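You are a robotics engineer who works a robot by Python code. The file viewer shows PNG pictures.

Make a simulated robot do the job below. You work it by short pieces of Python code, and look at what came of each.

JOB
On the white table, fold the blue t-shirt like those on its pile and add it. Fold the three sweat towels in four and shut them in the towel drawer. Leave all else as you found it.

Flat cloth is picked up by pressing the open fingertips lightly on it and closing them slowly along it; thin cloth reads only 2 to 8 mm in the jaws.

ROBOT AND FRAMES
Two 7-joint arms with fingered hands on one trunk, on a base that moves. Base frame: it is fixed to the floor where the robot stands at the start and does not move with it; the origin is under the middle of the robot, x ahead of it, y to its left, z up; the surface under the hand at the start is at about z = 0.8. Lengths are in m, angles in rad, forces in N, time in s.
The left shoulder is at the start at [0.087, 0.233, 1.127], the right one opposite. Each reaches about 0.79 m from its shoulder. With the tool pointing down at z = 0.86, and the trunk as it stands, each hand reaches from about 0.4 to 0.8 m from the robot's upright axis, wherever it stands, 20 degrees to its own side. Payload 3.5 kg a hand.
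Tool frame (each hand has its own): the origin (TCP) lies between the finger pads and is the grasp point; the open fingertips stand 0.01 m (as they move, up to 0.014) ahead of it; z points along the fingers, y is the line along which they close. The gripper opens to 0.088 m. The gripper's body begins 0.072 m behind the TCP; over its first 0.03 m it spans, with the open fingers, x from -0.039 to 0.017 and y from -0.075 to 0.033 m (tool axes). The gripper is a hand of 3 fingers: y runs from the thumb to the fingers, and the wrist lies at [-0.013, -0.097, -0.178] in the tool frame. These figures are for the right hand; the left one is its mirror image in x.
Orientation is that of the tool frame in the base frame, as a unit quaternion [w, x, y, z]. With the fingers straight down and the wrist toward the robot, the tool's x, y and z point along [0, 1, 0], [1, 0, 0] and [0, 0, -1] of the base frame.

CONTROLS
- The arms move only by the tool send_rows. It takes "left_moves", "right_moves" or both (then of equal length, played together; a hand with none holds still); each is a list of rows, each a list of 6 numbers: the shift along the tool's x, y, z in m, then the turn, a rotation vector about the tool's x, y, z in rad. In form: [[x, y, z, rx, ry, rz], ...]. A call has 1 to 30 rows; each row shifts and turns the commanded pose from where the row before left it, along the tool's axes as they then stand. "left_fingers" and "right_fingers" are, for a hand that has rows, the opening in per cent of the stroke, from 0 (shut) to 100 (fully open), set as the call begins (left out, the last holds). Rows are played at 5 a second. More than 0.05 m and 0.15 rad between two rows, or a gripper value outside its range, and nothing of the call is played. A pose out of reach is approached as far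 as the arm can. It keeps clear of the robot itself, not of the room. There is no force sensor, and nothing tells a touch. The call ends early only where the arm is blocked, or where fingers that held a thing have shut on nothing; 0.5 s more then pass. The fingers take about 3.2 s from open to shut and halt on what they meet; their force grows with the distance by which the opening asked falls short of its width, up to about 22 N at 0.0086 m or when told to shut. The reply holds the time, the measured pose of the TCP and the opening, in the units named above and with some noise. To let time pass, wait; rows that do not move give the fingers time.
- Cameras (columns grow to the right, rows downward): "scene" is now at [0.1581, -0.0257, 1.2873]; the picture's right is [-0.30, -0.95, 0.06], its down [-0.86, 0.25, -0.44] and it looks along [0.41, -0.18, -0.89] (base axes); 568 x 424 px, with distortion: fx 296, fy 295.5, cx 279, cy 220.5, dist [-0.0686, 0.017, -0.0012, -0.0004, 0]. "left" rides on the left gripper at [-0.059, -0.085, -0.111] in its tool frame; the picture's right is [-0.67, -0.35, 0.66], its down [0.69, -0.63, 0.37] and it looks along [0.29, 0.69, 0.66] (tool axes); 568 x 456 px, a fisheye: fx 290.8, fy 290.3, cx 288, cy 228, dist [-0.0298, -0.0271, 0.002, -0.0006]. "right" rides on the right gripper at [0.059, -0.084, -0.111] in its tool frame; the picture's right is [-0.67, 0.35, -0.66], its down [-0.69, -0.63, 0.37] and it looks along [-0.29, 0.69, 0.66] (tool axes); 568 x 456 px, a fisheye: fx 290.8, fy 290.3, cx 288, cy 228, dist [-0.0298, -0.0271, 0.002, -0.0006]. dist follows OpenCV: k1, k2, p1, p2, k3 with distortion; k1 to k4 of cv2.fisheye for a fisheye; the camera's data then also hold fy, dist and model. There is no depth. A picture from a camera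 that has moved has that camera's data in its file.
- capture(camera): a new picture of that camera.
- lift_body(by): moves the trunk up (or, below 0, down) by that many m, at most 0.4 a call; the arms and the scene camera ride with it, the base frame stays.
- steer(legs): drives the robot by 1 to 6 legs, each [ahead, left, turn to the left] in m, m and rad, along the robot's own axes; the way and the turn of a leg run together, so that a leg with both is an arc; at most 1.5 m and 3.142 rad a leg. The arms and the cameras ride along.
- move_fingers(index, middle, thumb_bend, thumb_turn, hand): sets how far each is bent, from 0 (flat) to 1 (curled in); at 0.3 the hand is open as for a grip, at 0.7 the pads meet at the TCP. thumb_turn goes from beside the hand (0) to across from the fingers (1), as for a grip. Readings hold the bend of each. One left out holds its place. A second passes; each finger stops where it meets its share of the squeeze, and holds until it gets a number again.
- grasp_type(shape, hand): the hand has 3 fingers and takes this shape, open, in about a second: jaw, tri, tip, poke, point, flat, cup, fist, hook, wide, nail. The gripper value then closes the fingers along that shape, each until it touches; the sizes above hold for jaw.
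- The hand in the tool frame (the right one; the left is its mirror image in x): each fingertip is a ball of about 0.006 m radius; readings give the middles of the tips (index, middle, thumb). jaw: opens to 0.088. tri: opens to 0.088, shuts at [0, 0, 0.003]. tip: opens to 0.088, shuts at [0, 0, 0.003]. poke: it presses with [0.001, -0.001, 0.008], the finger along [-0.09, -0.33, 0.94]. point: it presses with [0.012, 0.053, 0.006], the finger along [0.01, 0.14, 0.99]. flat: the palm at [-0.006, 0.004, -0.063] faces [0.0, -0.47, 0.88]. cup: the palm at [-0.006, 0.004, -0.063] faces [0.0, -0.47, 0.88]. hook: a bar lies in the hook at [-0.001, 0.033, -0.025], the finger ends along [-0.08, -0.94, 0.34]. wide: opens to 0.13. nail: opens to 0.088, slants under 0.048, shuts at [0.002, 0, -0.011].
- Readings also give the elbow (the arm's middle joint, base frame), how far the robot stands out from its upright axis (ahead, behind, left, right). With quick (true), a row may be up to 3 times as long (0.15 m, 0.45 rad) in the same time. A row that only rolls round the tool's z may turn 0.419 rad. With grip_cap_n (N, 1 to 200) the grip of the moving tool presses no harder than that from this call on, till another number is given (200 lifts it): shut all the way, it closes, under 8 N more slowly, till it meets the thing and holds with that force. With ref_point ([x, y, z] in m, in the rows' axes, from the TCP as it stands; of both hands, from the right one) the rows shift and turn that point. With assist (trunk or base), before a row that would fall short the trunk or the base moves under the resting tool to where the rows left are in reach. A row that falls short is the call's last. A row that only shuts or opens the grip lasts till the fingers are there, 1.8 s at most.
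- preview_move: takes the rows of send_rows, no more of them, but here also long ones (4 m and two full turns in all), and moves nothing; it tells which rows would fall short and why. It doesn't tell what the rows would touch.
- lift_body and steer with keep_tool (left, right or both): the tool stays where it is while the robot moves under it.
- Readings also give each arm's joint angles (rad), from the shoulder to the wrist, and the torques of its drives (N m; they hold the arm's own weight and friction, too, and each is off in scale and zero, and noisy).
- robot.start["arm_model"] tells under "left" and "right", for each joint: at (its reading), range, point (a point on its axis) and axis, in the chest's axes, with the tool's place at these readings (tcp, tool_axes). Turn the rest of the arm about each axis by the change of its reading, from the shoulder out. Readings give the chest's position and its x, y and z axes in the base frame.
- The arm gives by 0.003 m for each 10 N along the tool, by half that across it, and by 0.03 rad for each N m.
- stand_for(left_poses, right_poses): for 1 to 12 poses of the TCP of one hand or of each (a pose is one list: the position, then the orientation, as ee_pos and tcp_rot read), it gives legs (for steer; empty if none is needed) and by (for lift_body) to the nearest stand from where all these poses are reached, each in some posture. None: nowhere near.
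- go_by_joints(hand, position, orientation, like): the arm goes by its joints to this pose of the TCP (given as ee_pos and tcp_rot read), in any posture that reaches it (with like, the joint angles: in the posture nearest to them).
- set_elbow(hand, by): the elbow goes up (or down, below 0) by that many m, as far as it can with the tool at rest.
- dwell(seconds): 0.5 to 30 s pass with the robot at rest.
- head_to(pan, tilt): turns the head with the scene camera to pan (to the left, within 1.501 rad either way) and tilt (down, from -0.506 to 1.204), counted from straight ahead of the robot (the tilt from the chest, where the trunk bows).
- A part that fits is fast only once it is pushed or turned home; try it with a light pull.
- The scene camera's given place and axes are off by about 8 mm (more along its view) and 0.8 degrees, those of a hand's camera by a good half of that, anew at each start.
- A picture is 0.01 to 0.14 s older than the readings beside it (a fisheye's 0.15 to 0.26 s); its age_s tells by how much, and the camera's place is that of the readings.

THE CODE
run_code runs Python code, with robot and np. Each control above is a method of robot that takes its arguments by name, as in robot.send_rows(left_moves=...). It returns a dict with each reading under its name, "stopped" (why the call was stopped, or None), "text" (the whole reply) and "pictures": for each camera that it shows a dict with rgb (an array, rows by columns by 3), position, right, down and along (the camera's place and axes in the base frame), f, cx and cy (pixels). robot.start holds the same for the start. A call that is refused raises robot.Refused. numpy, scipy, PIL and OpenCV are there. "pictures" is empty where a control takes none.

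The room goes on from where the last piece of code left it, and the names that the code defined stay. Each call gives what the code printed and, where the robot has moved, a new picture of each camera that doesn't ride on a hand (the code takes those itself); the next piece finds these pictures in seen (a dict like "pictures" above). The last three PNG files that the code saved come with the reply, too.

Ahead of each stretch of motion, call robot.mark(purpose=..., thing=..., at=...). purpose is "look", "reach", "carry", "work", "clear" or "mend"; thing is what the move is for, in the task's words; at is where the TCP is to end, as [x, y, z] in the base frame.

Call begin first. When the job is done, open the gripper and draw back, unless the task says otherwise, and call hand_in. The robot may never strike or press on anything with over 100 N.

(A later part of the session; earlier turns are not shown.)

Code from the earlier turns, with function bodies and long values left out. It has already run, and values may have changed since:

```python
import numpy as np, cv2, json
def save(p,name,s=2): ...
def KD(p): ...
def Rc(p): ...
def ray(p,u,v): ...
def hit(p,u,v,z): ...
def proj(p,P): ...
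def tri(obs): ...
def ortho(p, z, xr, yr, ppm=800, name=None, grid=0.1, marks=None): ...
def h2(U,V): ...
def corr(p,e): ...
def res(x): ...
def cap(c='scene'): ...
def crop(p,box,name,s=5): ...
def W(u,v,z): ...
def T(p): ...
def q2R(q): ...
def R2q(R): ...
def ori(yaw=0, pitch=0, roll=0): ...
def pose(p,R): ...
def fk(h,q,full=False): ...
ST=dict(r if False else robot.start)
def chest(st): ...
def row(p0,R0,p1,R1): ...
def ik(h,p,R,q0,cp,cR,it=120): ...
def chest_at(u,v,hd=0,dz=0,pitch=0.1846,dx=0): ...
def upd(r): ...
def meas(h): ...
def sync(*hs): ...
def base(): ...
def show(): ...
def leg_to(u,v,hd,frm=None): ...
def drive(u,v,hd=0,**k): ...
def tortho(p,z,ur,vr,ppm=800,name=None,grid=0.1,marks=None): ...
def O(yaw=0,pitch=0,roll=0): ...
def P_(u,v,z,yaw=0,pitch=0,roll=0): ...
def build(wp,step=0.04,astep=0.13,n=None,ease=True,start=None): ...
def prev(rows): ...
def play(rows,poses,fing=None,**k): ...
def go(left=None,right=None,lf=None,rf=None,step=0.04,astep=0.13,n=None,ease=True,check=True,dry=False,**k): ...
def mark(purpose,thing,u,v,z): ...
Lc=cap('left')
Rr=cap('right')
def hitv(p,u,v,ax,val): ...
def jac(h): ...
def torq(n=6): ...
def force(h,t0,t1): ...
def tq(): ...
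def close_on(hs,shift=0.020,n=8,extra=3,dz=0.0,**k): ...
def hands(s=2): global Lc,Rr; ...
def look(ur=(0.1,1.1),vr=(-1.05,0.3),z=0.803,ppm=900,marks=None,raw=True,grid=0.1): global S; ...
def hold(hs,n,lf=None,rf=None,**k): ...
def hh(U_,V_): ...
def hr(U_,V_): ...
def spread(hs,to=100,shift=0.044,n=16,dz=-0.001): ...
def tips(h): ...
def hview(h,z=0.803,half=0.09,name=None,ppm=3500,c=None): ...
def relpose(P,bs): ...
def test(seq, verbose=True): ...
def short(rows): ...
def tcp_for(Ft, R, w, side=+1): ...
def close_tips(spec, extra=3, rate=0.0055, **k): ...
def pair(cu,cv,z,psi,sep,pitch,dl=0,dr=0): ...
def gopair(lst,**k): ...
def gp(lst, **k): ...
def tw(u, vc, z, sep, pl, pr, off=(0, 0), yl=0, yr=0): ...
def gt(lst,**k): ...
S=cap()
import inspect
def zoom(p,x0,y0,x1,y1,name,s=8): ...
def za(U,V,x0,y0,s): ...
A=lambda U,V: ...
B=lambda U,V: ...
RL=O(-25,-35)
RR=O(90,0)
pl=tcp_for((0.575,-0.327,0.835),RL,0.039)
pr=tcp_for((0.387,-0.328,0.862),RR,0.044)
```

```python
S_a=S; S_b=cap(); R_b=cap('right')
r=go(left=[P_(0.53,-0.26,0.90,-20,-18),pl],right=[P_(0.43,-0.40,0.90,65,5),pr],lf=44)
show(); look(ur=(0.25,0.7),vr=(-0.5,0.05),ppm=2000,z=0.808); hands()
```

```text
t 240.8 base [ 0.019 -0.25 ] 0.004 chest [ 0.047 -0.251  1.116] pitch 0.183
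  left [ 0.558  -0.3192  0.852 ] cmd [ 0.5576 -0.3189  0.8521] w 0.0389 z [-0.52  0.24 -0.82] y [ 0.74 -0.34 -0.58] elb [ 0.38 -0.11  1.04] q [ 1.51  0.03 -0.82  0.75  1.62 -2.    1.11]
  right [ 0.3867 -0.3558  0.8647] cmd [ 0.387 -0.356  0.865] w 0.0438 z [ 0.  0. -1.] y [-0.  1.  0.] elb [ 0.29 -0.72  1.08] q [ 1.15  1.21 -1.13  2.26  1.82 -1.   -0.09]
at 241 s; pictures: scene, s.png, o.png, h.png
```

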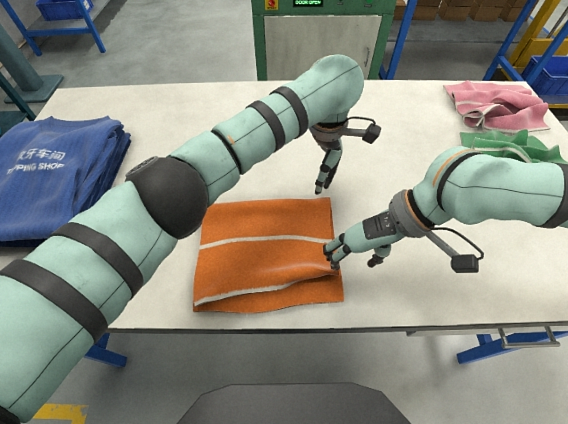

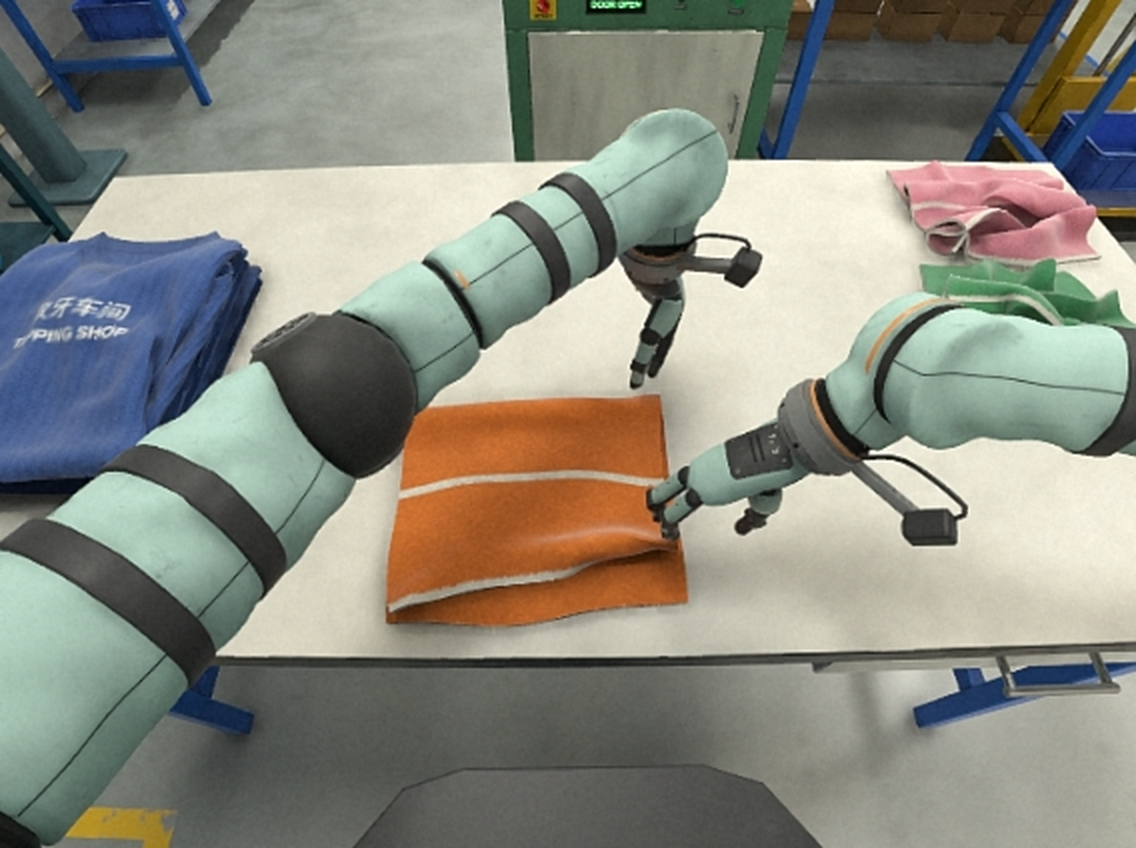

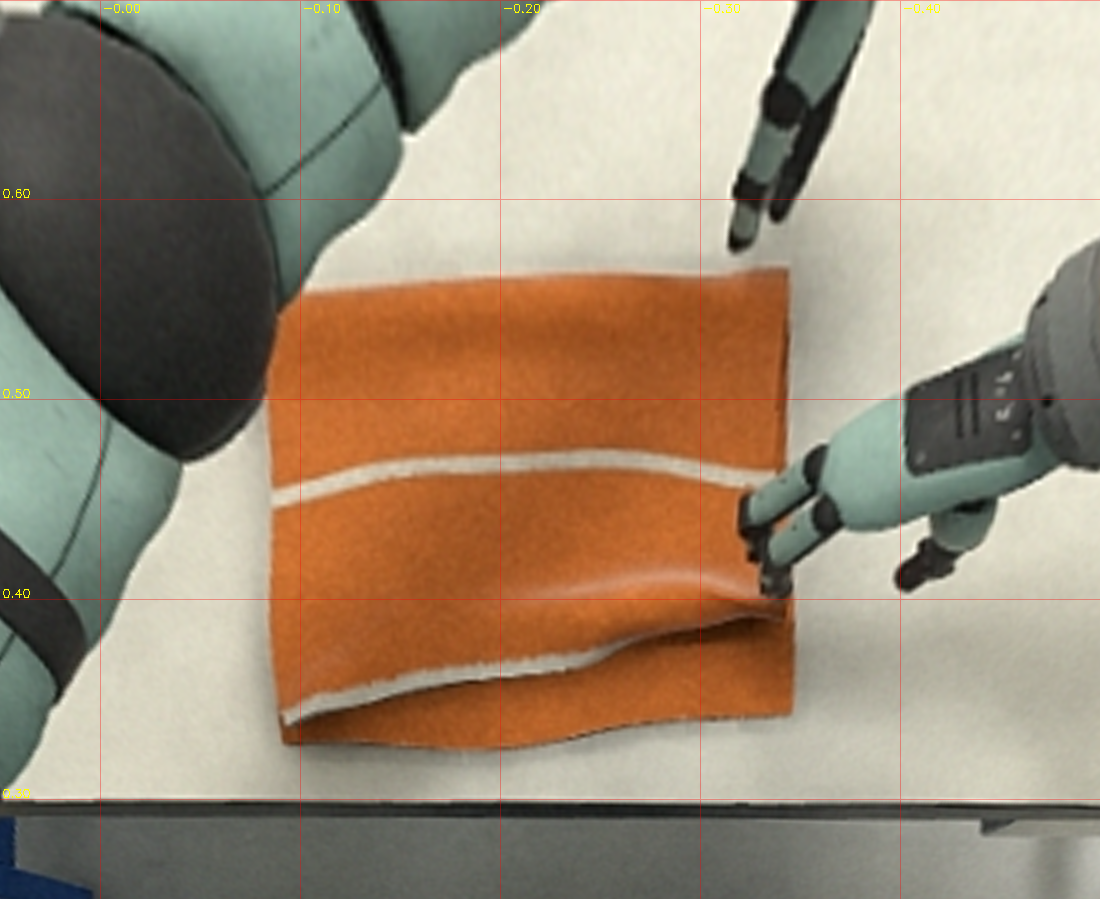

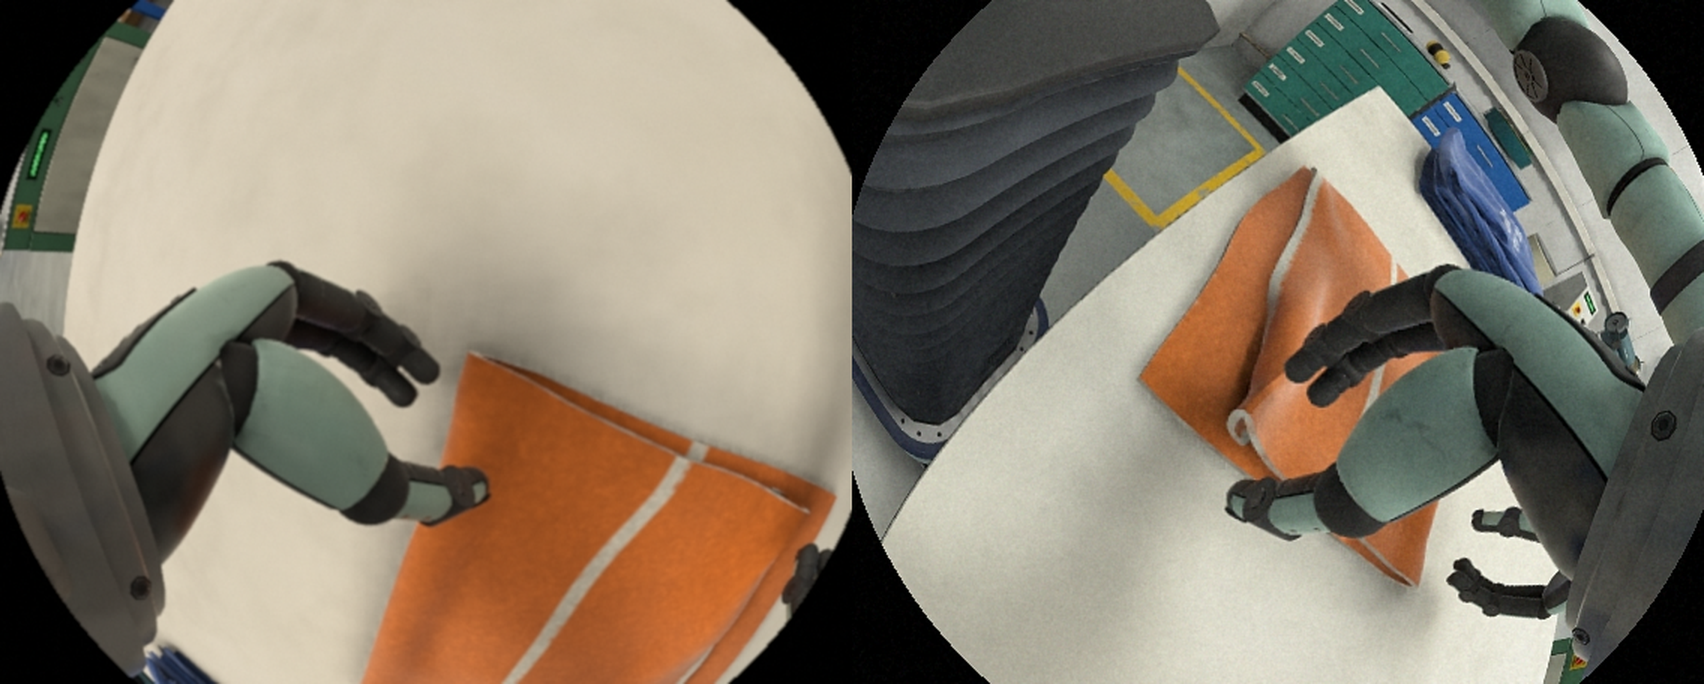

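```python
crop(Rr,(180,220,330,340),'a.png',8)
X,e=tri([(Rr,*hr(1417,587)),(Lc,*hh(471,352)),(S,*h2(660,395))]); print(T(X).round(4),np.round(e,4))
tortho(Lc,0.812,(0.47,0.63),(-0.40,-0.24),5000,'b.png',0.02,marks=tips('left'))
print(np.round(tips('left'),4)); print(np.round(tips('right'),4))
```

```text
[ 0.5642 -0.3434  0.8112] [0.0007 0.0017 0.002 ]
[[ 0.573  -0.3318  0.8348]
 [ 0.5788 -0.3184  0.8354]
 [ 0.5374 -0.3103  0.865 ]]
[[ 0.3812 -0.3278  0.8624]
 [ 0.3947 -0.3279  0.8617]
 [ 0.387  -0.385   0.8618]]
at 241 s; pictures: a.png, b.png
```

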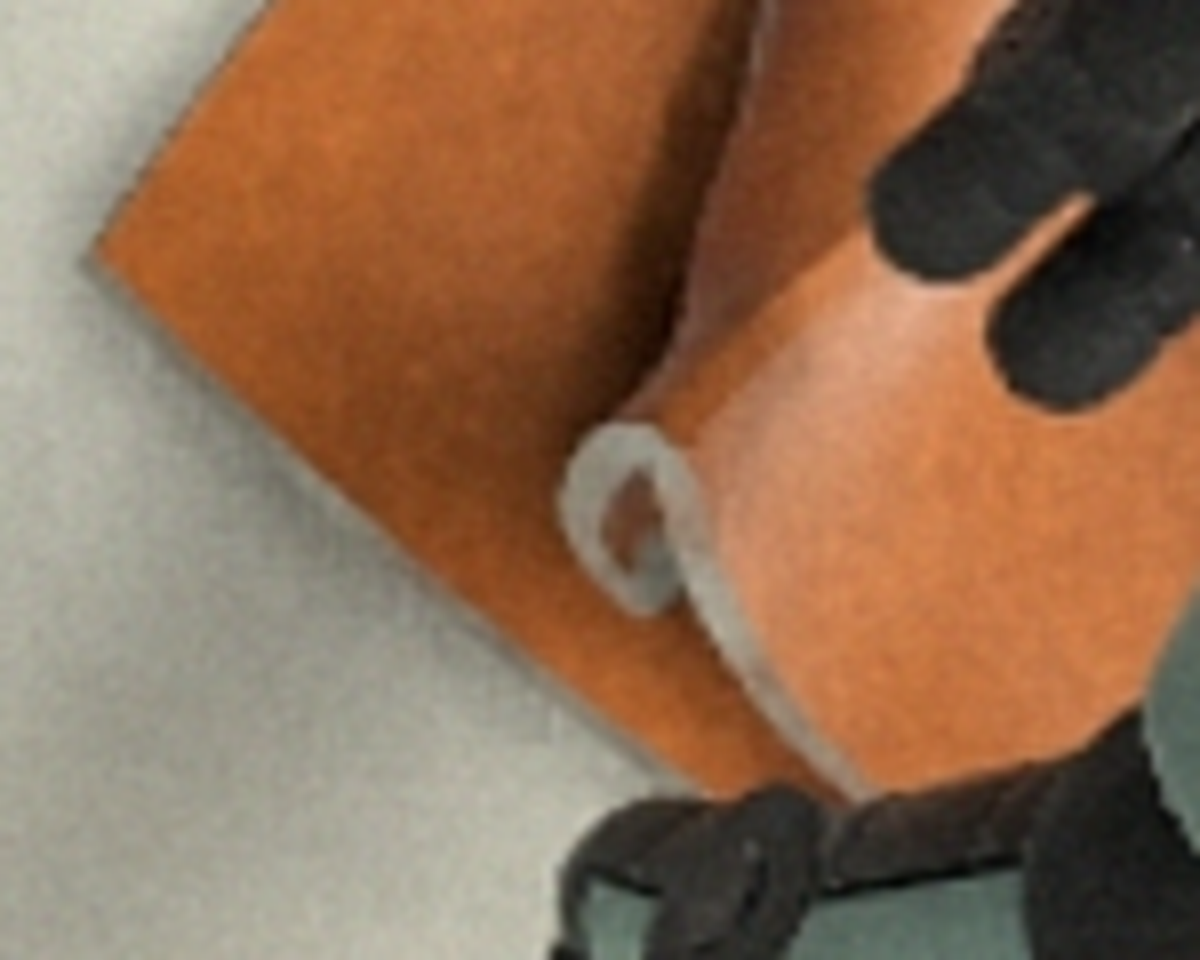

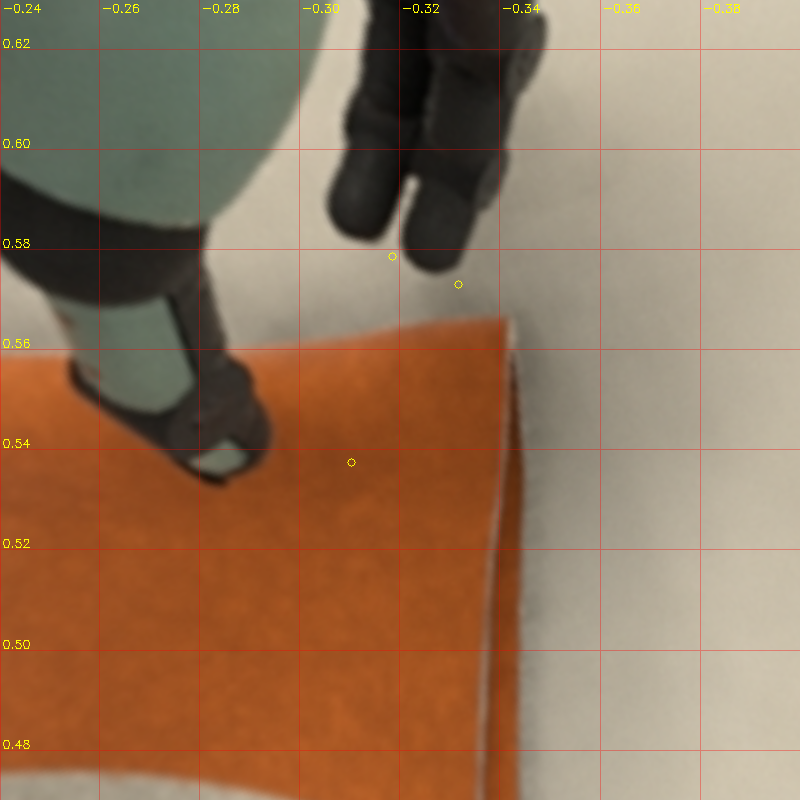

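```python
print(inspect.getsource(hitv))
for U,V in [(655,560),(645,600),(600,560),(578,500),(625,440),(675,480),(700,570),(745,670),(800,740),(860,795)]:
    print((U,V),np.round(hitv(Rr,*za(U,V,180,220,8),-0.339),4))
for U,V in [(97,250),(400,530),(700,790)]:
    print('low',T(hit(Rr,*za(U,V,180,220,8),0.804)).round(4))
```

```text
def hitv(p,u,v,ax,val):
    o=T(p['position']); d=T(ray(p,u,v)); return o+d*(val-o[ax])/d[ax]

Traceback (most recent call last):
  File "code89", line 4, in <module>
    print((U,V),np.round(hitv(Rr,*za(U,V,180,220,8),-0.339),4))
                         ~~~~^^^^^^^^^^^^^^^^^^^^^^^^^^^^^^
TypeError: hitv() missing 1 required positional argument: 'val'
at 241 s; pictures: none, as the robot has not moved
```

```python
for U,V in [(655,560),(645,600),(600,560),(578,500),(625,440),(675,480),(700,570),(745,670),(800,740),(860,795)]:
    print((U,V),np.round(hitv(Rr,*za(U,V,180,220,8),1,-0.340),4))
for U,V in [(97,250),(400,530),(700,790)]:
    print('low',hitv(Rr,*za(U,V,180,220,8),2,0.804).round(4))
print(T(np.array(Rr['position'])))
```

```text
(655, 560) [ 0.3973 -0.34    0.8187]
(645, 600) [ 0.401  -0.34    0.8128]
(600, 560) [ 0.3954 -0.34    0.8129]
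(578, 500) [ 0.3889 -0.34    0.8177]
(625, 440) [ 0.3853 -0.34    0.8289]
(675, 480) [ 0.3905 -0.34    0.8294]
(700, 570) [ 0.3998 -0.34    0.8221]
(745, 670) [ 0.4118 -0.34    0.8149]
(800, 740) [ 0.4218 -0.34    0.8119]
(860, 795) [ 0.4305 -0.34    0.8113]
low [ 0.3459 -0.3456  0.804 ]
low [ 0.3814 -0.3459  0.804 ]
low [ 0.4191 -0.3463  0.804 ]
[ 0.3263 -0.4422  0.9734]
at 241 s; pictures: none, as the robot has not moved
```

```python
mark('reach','orange towel',0.548,-0.315,0.82)
t0=tq()
r=go(left=[tcp_for((0.579,-0.326,0.815),RL,0.039),tcp_for((0.576,-0.325,0.8060),RL,0.039),tcp_for((0.563,-0.322,0.8058),RL,0.039)],n=7)
print(force('left',t0,tq()).round(1)); print(np.round(tips('left'),4))
hands(); crop(Rr,(330,330,450,420),'a.png',8)
```

```text
[ 1.9 -0.1  0.7]
[[ 0.5601 -0.3261  0.8054]
 [ 0.5666 -0.3138  0.807 ]
 [ 0.5252 -0.3057  0.8365]]
at 243 s; pictures: scene, h.png, a.png
```

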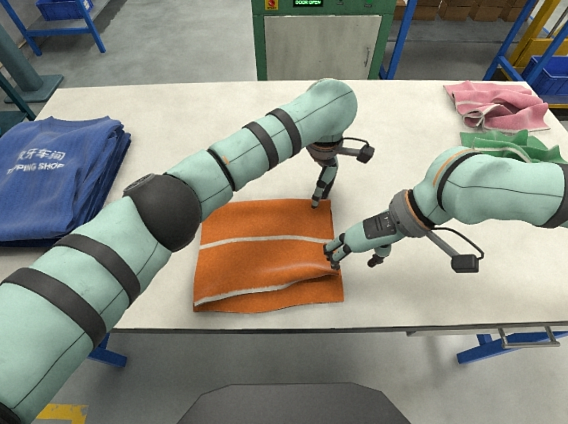

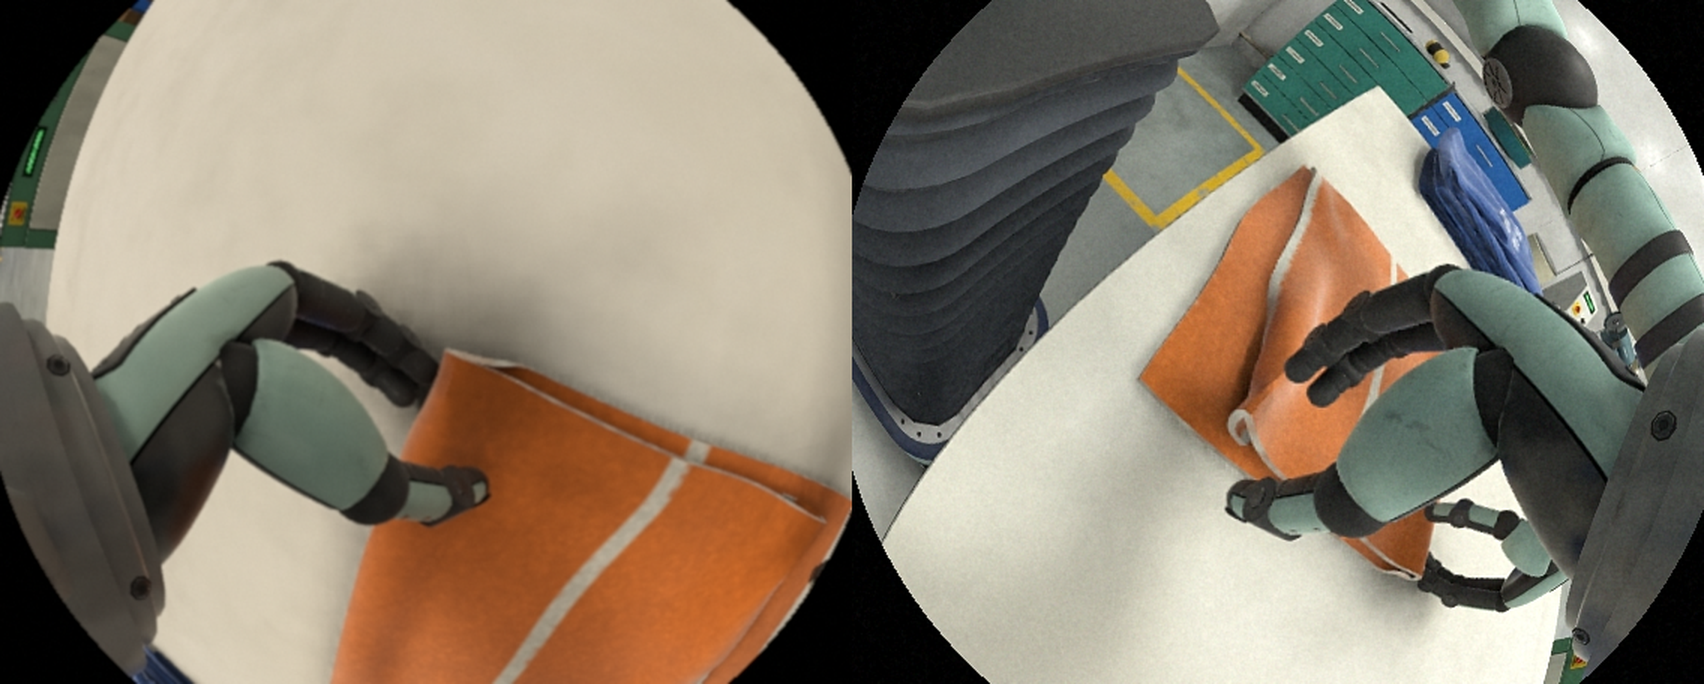

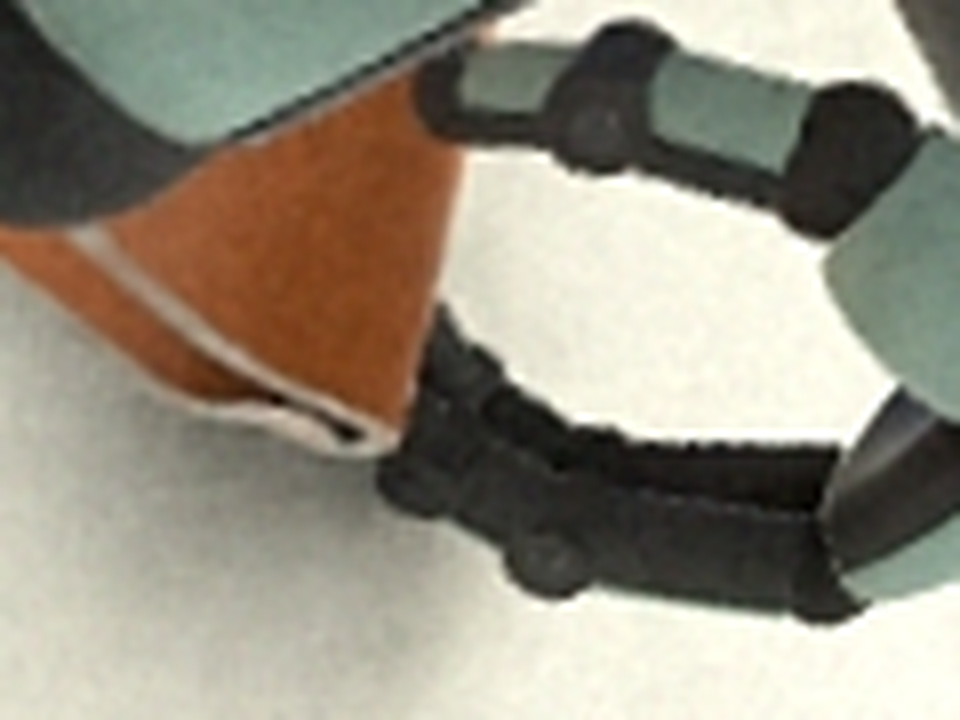

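```python
r=go(left=[tcp_for((0.551,-0.320,0.8064),RL,0.039)],n=3)
r=close_tips({'left':((0.551,-0.320,0.8064),(0.547,-0.319,0.8085),RL,0.039,+1)},grip_cap_n=12)
print(ST['left_gripper_width'],ST['left_fingertips']); print(np.round(tips('left'),4))
hands(); crop(Rr,(330,330,450,420),'a.png',8)
```

```text
0.0 [[-0.0017, 0.002, 0.0037], [0.0092, 0.0033, 0.0049], [0.002, -0.0127, 0.0044]]
[[ 0.542  -0.3184  0.8107]
 [ 0.547  -0.3086  0.809 ]
 [ 0.5323 -0.3098  0.8186]]
at 247 s; pictures: scene, h.png, a.png
```

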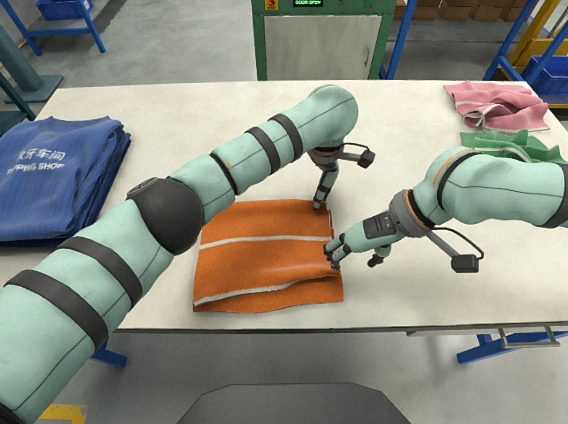

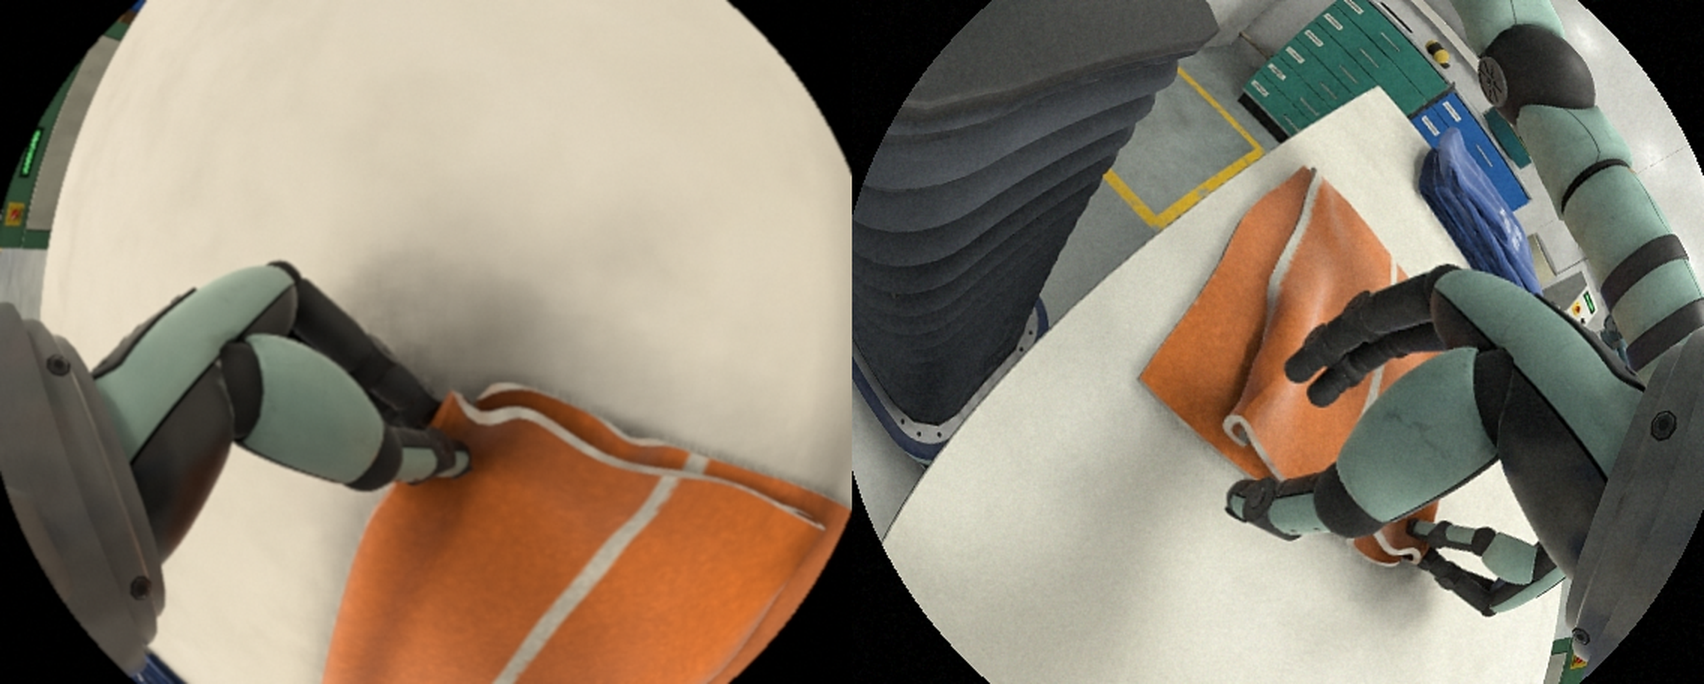

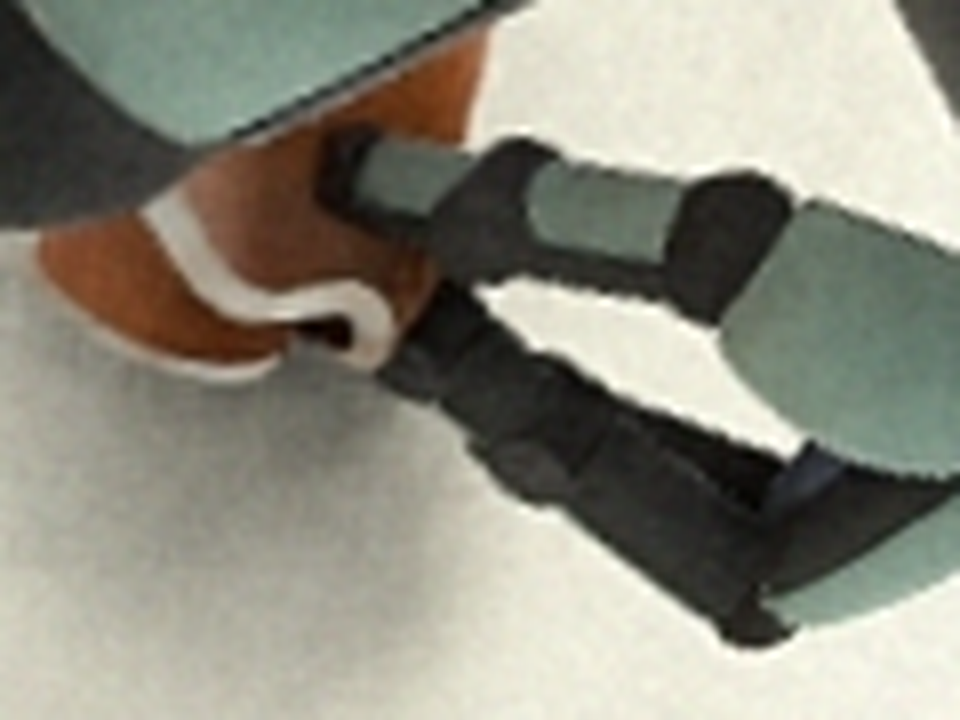

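```python
mark('mend','orange towel',0.412,-0.356,0.832)
FR=lambda u,z,v=-0.328:tcp_for((u-0.001,v,z),RR,0.044)
r=go(right=[FR(0.382,0.842),FR(0.384,0.836),FR(0.394,0.834),FR(0.406,0.8315),FR(0.414,0.829)],n=11)
print(np.round(tips('right'),4))
hands(); crop(Rr,(180,200,340,340),'a.png',7)
```

```text
[[ 0.4078 -0.3283  0.8297]
 [ 0.4213 -0.3283  0.829 ]
 [ 0.4135 -0.3854  0.8291]]
at 249 s; pictures: scene, h.png, a.png
```

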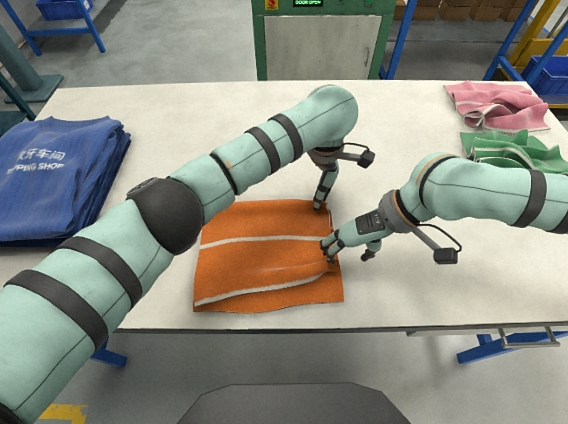

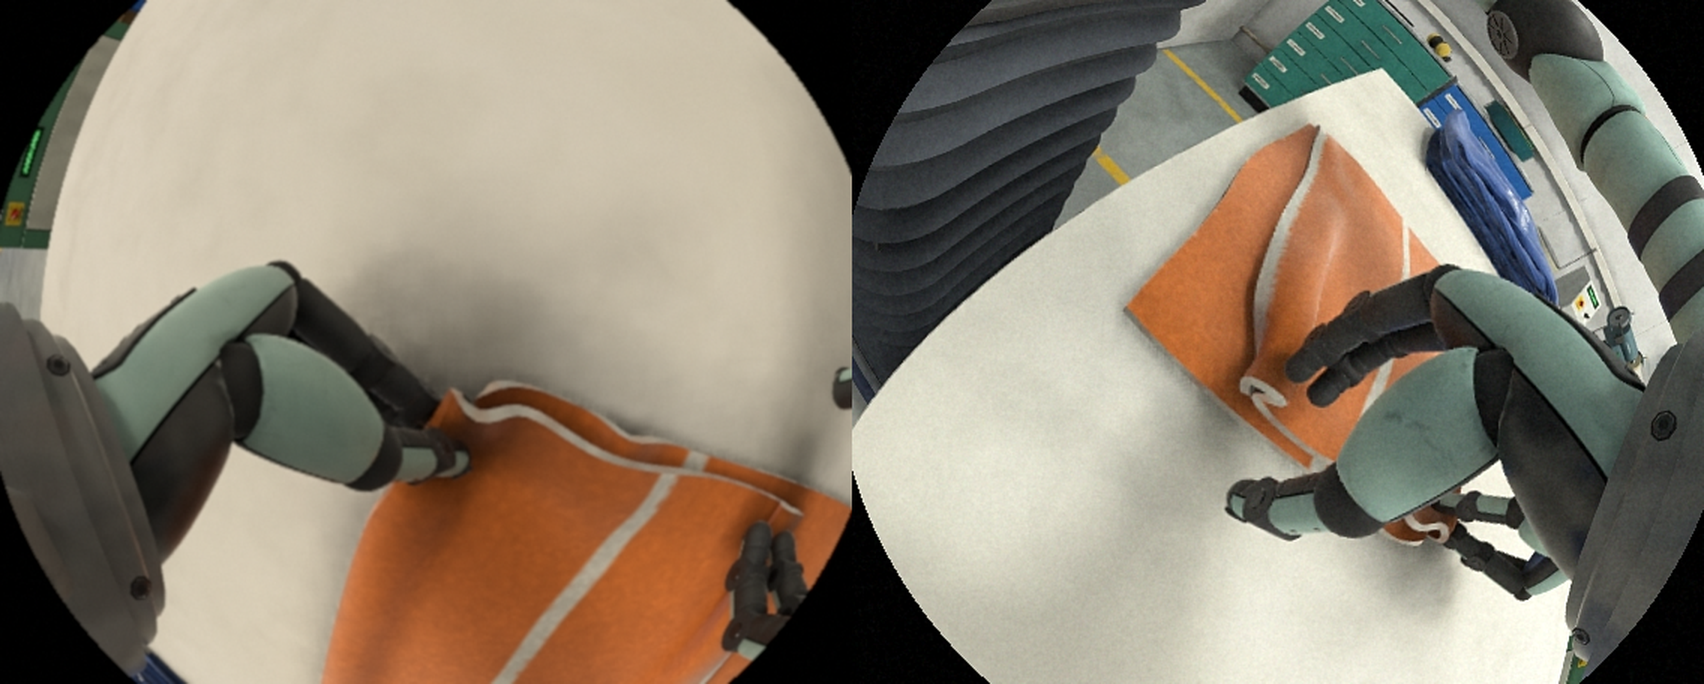

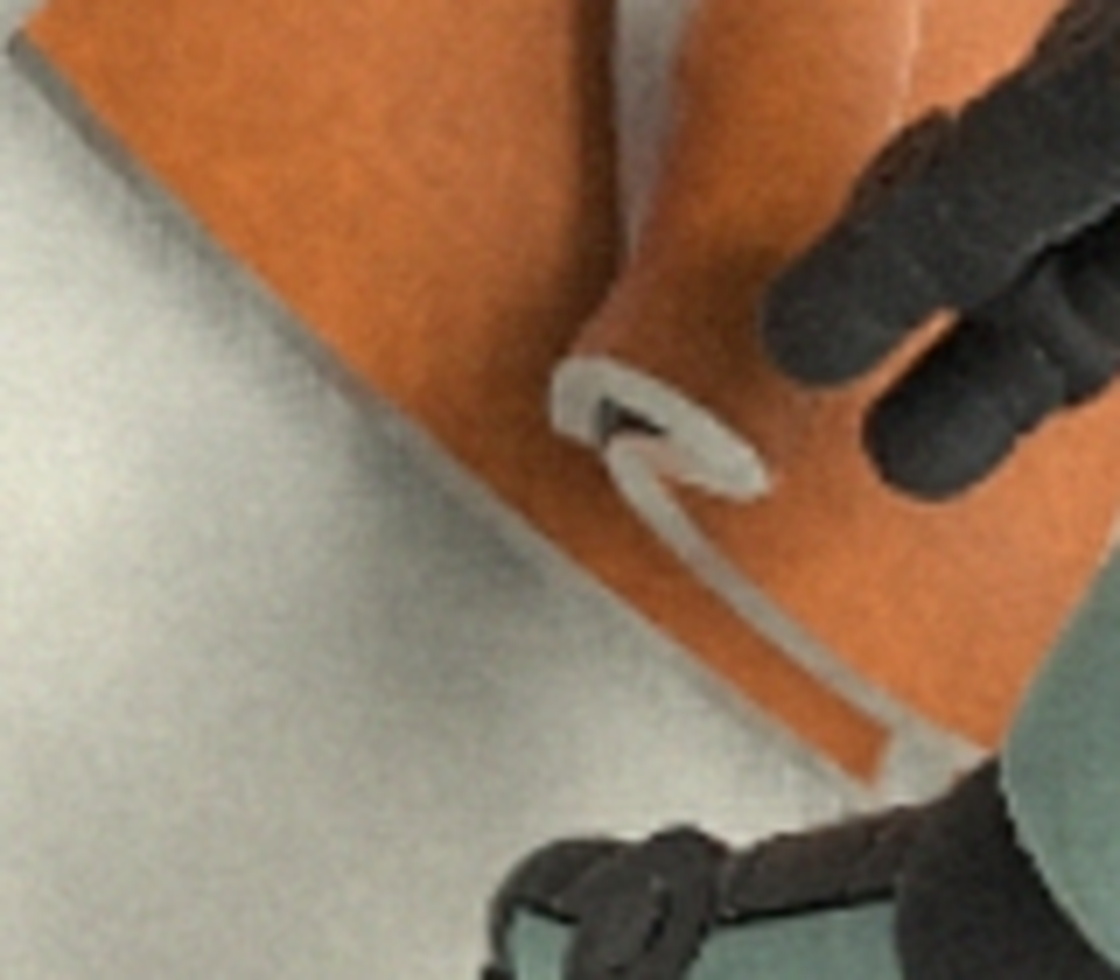

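```python
for U,V in [(575,435),(575,385),(620,380),(700,440),(755,480),(690,470),(630,445),(630,480),(700,560),(800,650),(900,720)]:
    print((U,V),np.round(hitv(Rr,*za(U,V,180,200,7),1,-0.340),4))
look(ur=(0.3,0.6),vr=(-0.42,-0.12),ppm=3000,z=0.812,raw=False,grid=0.02); crop(S,(270,225,370,315),'b.png',10)
```

```text
(575, 435) [ 0.4048 -0.34    0.8083]
(575, 385) [ 0.4005 -0.34    0.8133]
(620, 380) [ 0.402  -0.34    0.8179]
(700, 440) [ 0.4102 -0.34    0.8194]
(755, 480) [ 0.4159 -0.34    0.8206]
(690, 470) [ 0.4125 -0.34    0.8157]
(630, 445) [ 0.4079 -0.34    0.8126]
(630, 480) [ 0.411 -0.34   0.809]
(700, 560) [ 0.4214 -0.34    0.8075]
(800, 650) [ 0.4347 -0.34    0.8076]
(900, 720) [ 0.4464 -0.34    0.81  ]
at 249 s; pictures: o.png, b.png
```

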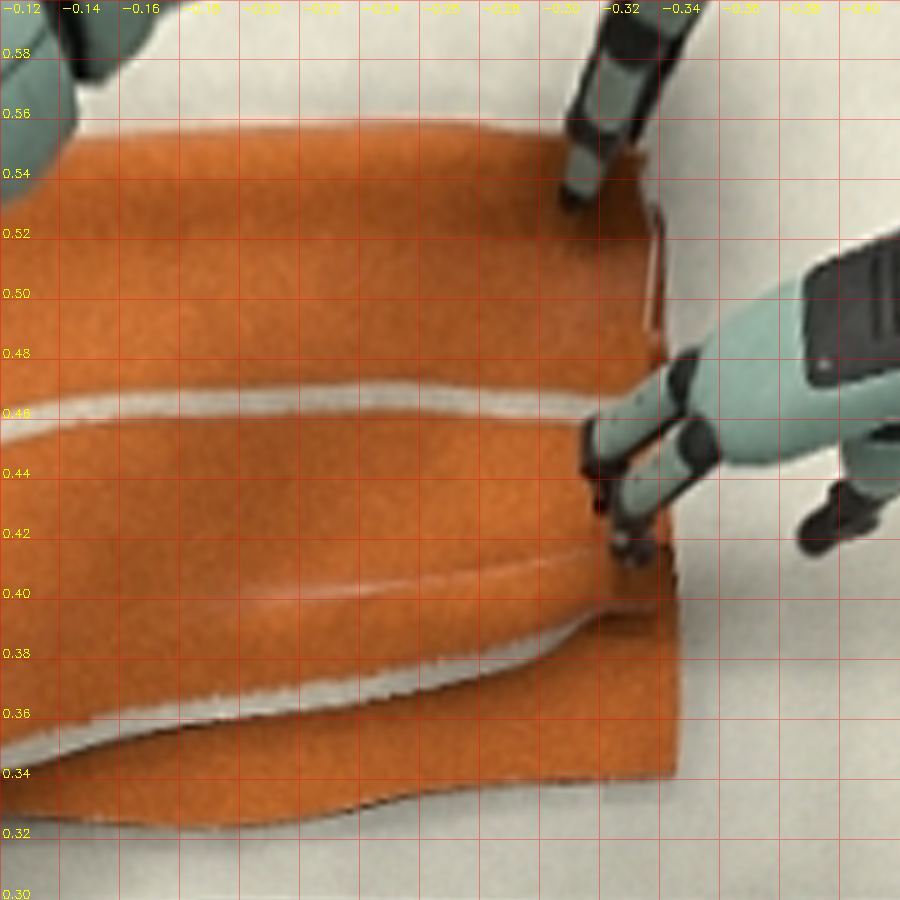

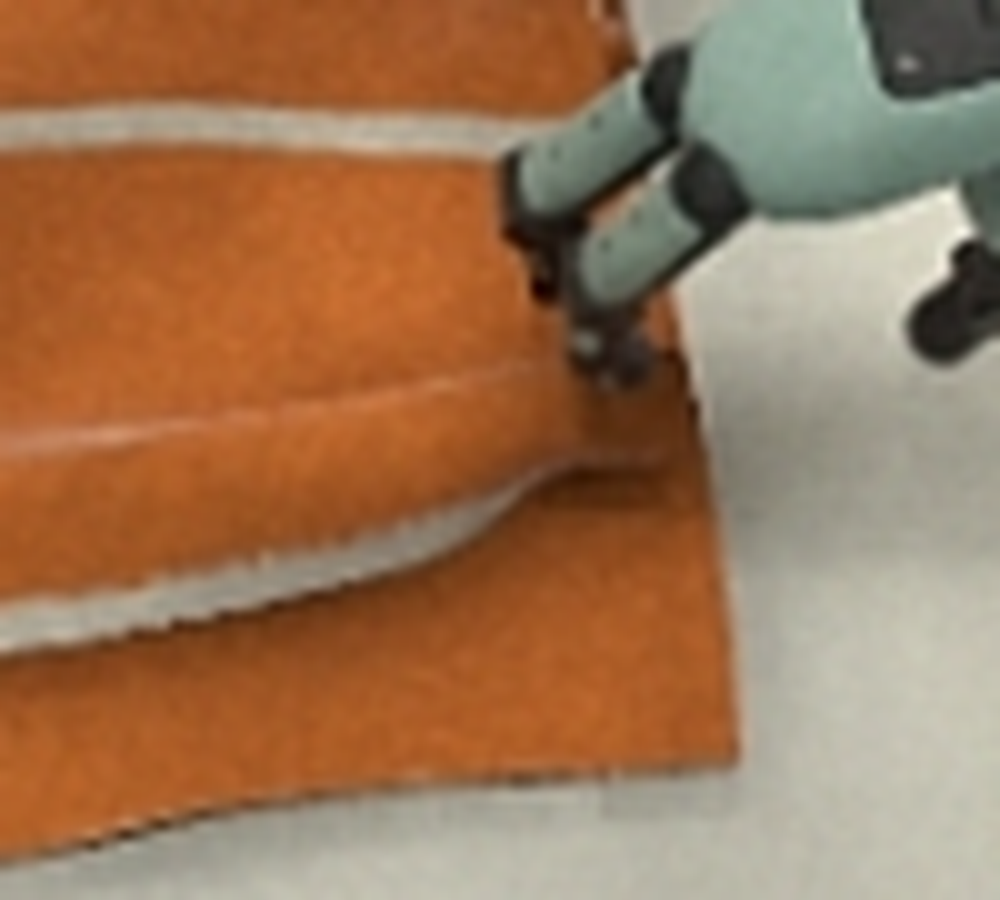

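```python
R25=O(90,25)
TH_=lambda u,v,z,R=R25,w=0.044:tcp_for((u,v,z),R,w,-1)
mark('mend','orange towel',0.36,-0.28,0.828)
r=go(right=[P_(0.412,-0.345,0.848,90,5),TH_(0.396,-0.312,0.838),TH_(0.390,-0.308,0.822)],step=0.02)
t0=tq()
r=go(right=[TH_(0.390,-0.308,0.8128)],n=3)
print(force('right',t0,tq()).round(1),np.round(tips('right'),4))
hands(); look(ur=(0.3,0.6),vr=(-0.42,-0.12),ppm=3000,z=0.812,raw=False,grid=0.02)
```

```text
[1.1 1.  2.7] [[ 0.3844 -0.2574  0.8373]
 [ 0.3979 -0.2572  0.8367]
 [ 0.3902 -0.3093  0.8137]]
at 253 s; pictures: scene, h.png, o.png
```

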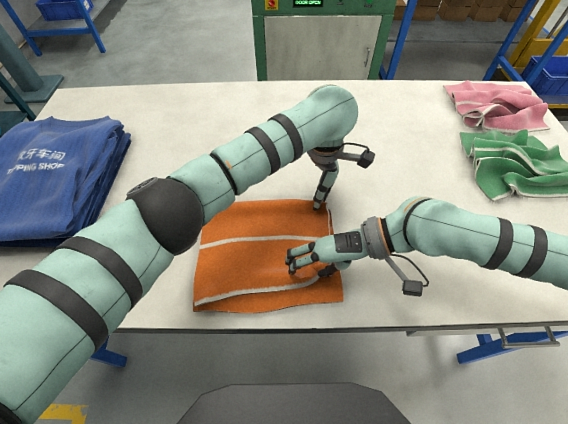

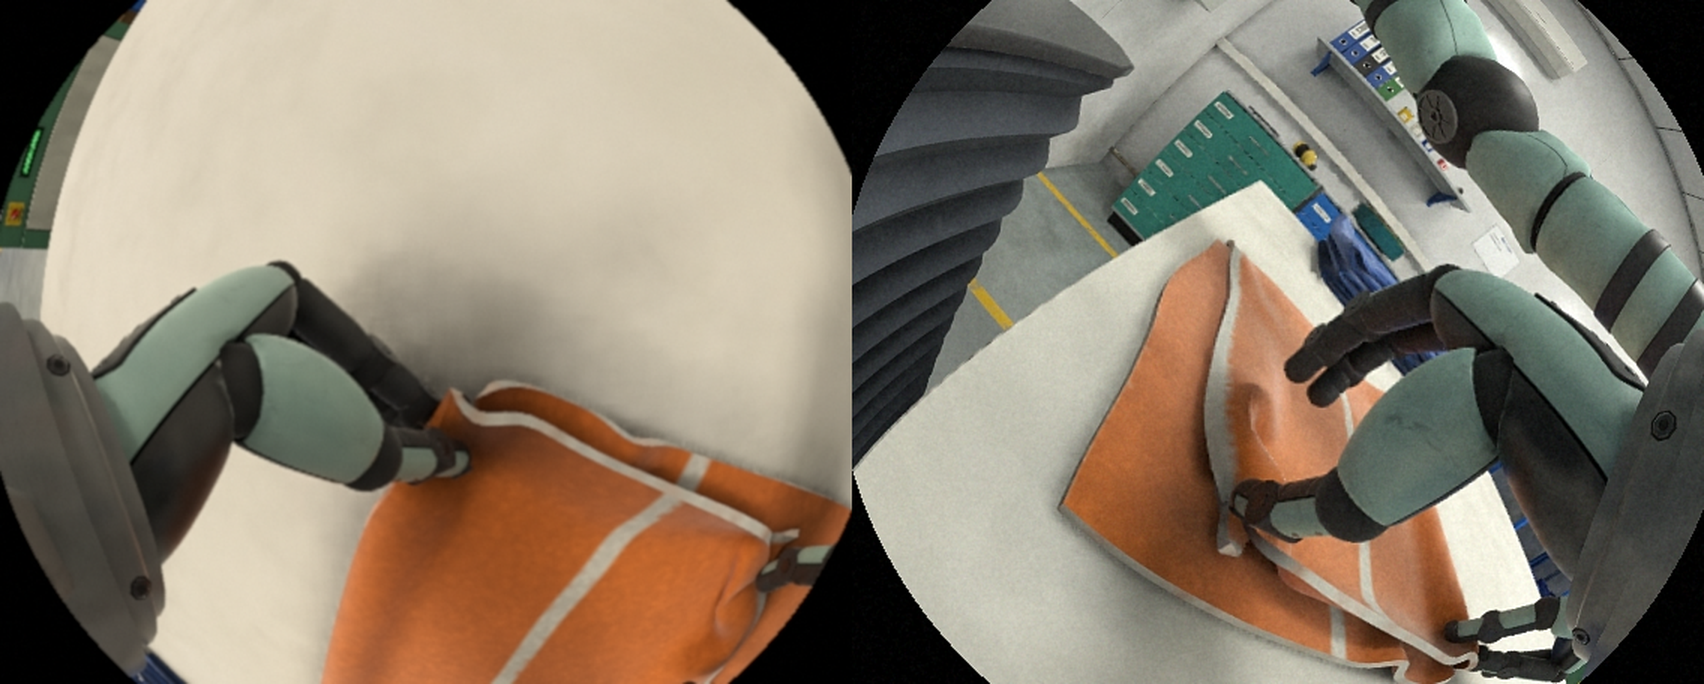

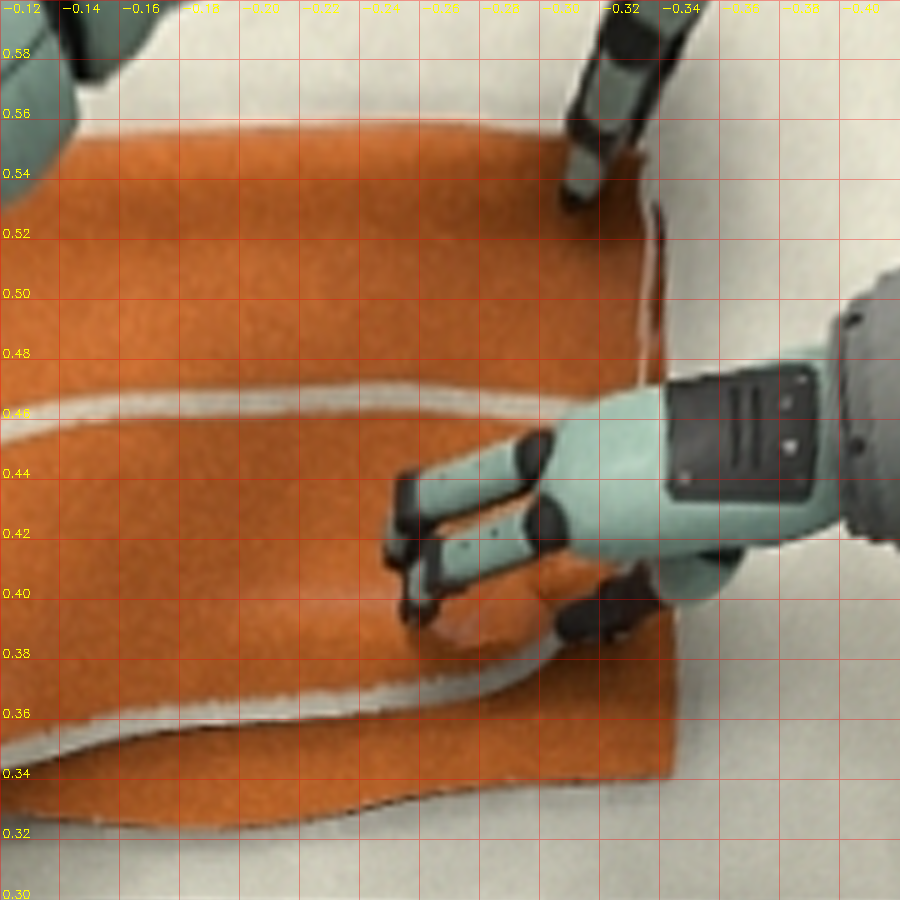

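```python
r=go(right=[TH_(0.358,-0.319,0.8126)],n=8)
print(force('right',t0,tq()).round(1),np.round(tips('right'),4))
hands(); look(ur=(0.3,0.6),vr=(-0.42,-0.12),ppm=3000,z=0.812,raw=False,grid=0.02)
```

```text
[1.1 1.7 0.1] [[ 0.3529 -0.2686  0.8355]
 [ 0.3664 -0.2683  0.8349]
 [ 0.358  -0.3202  0.8118]]
at 254 s; pictures: scene, h.png, o.png
```

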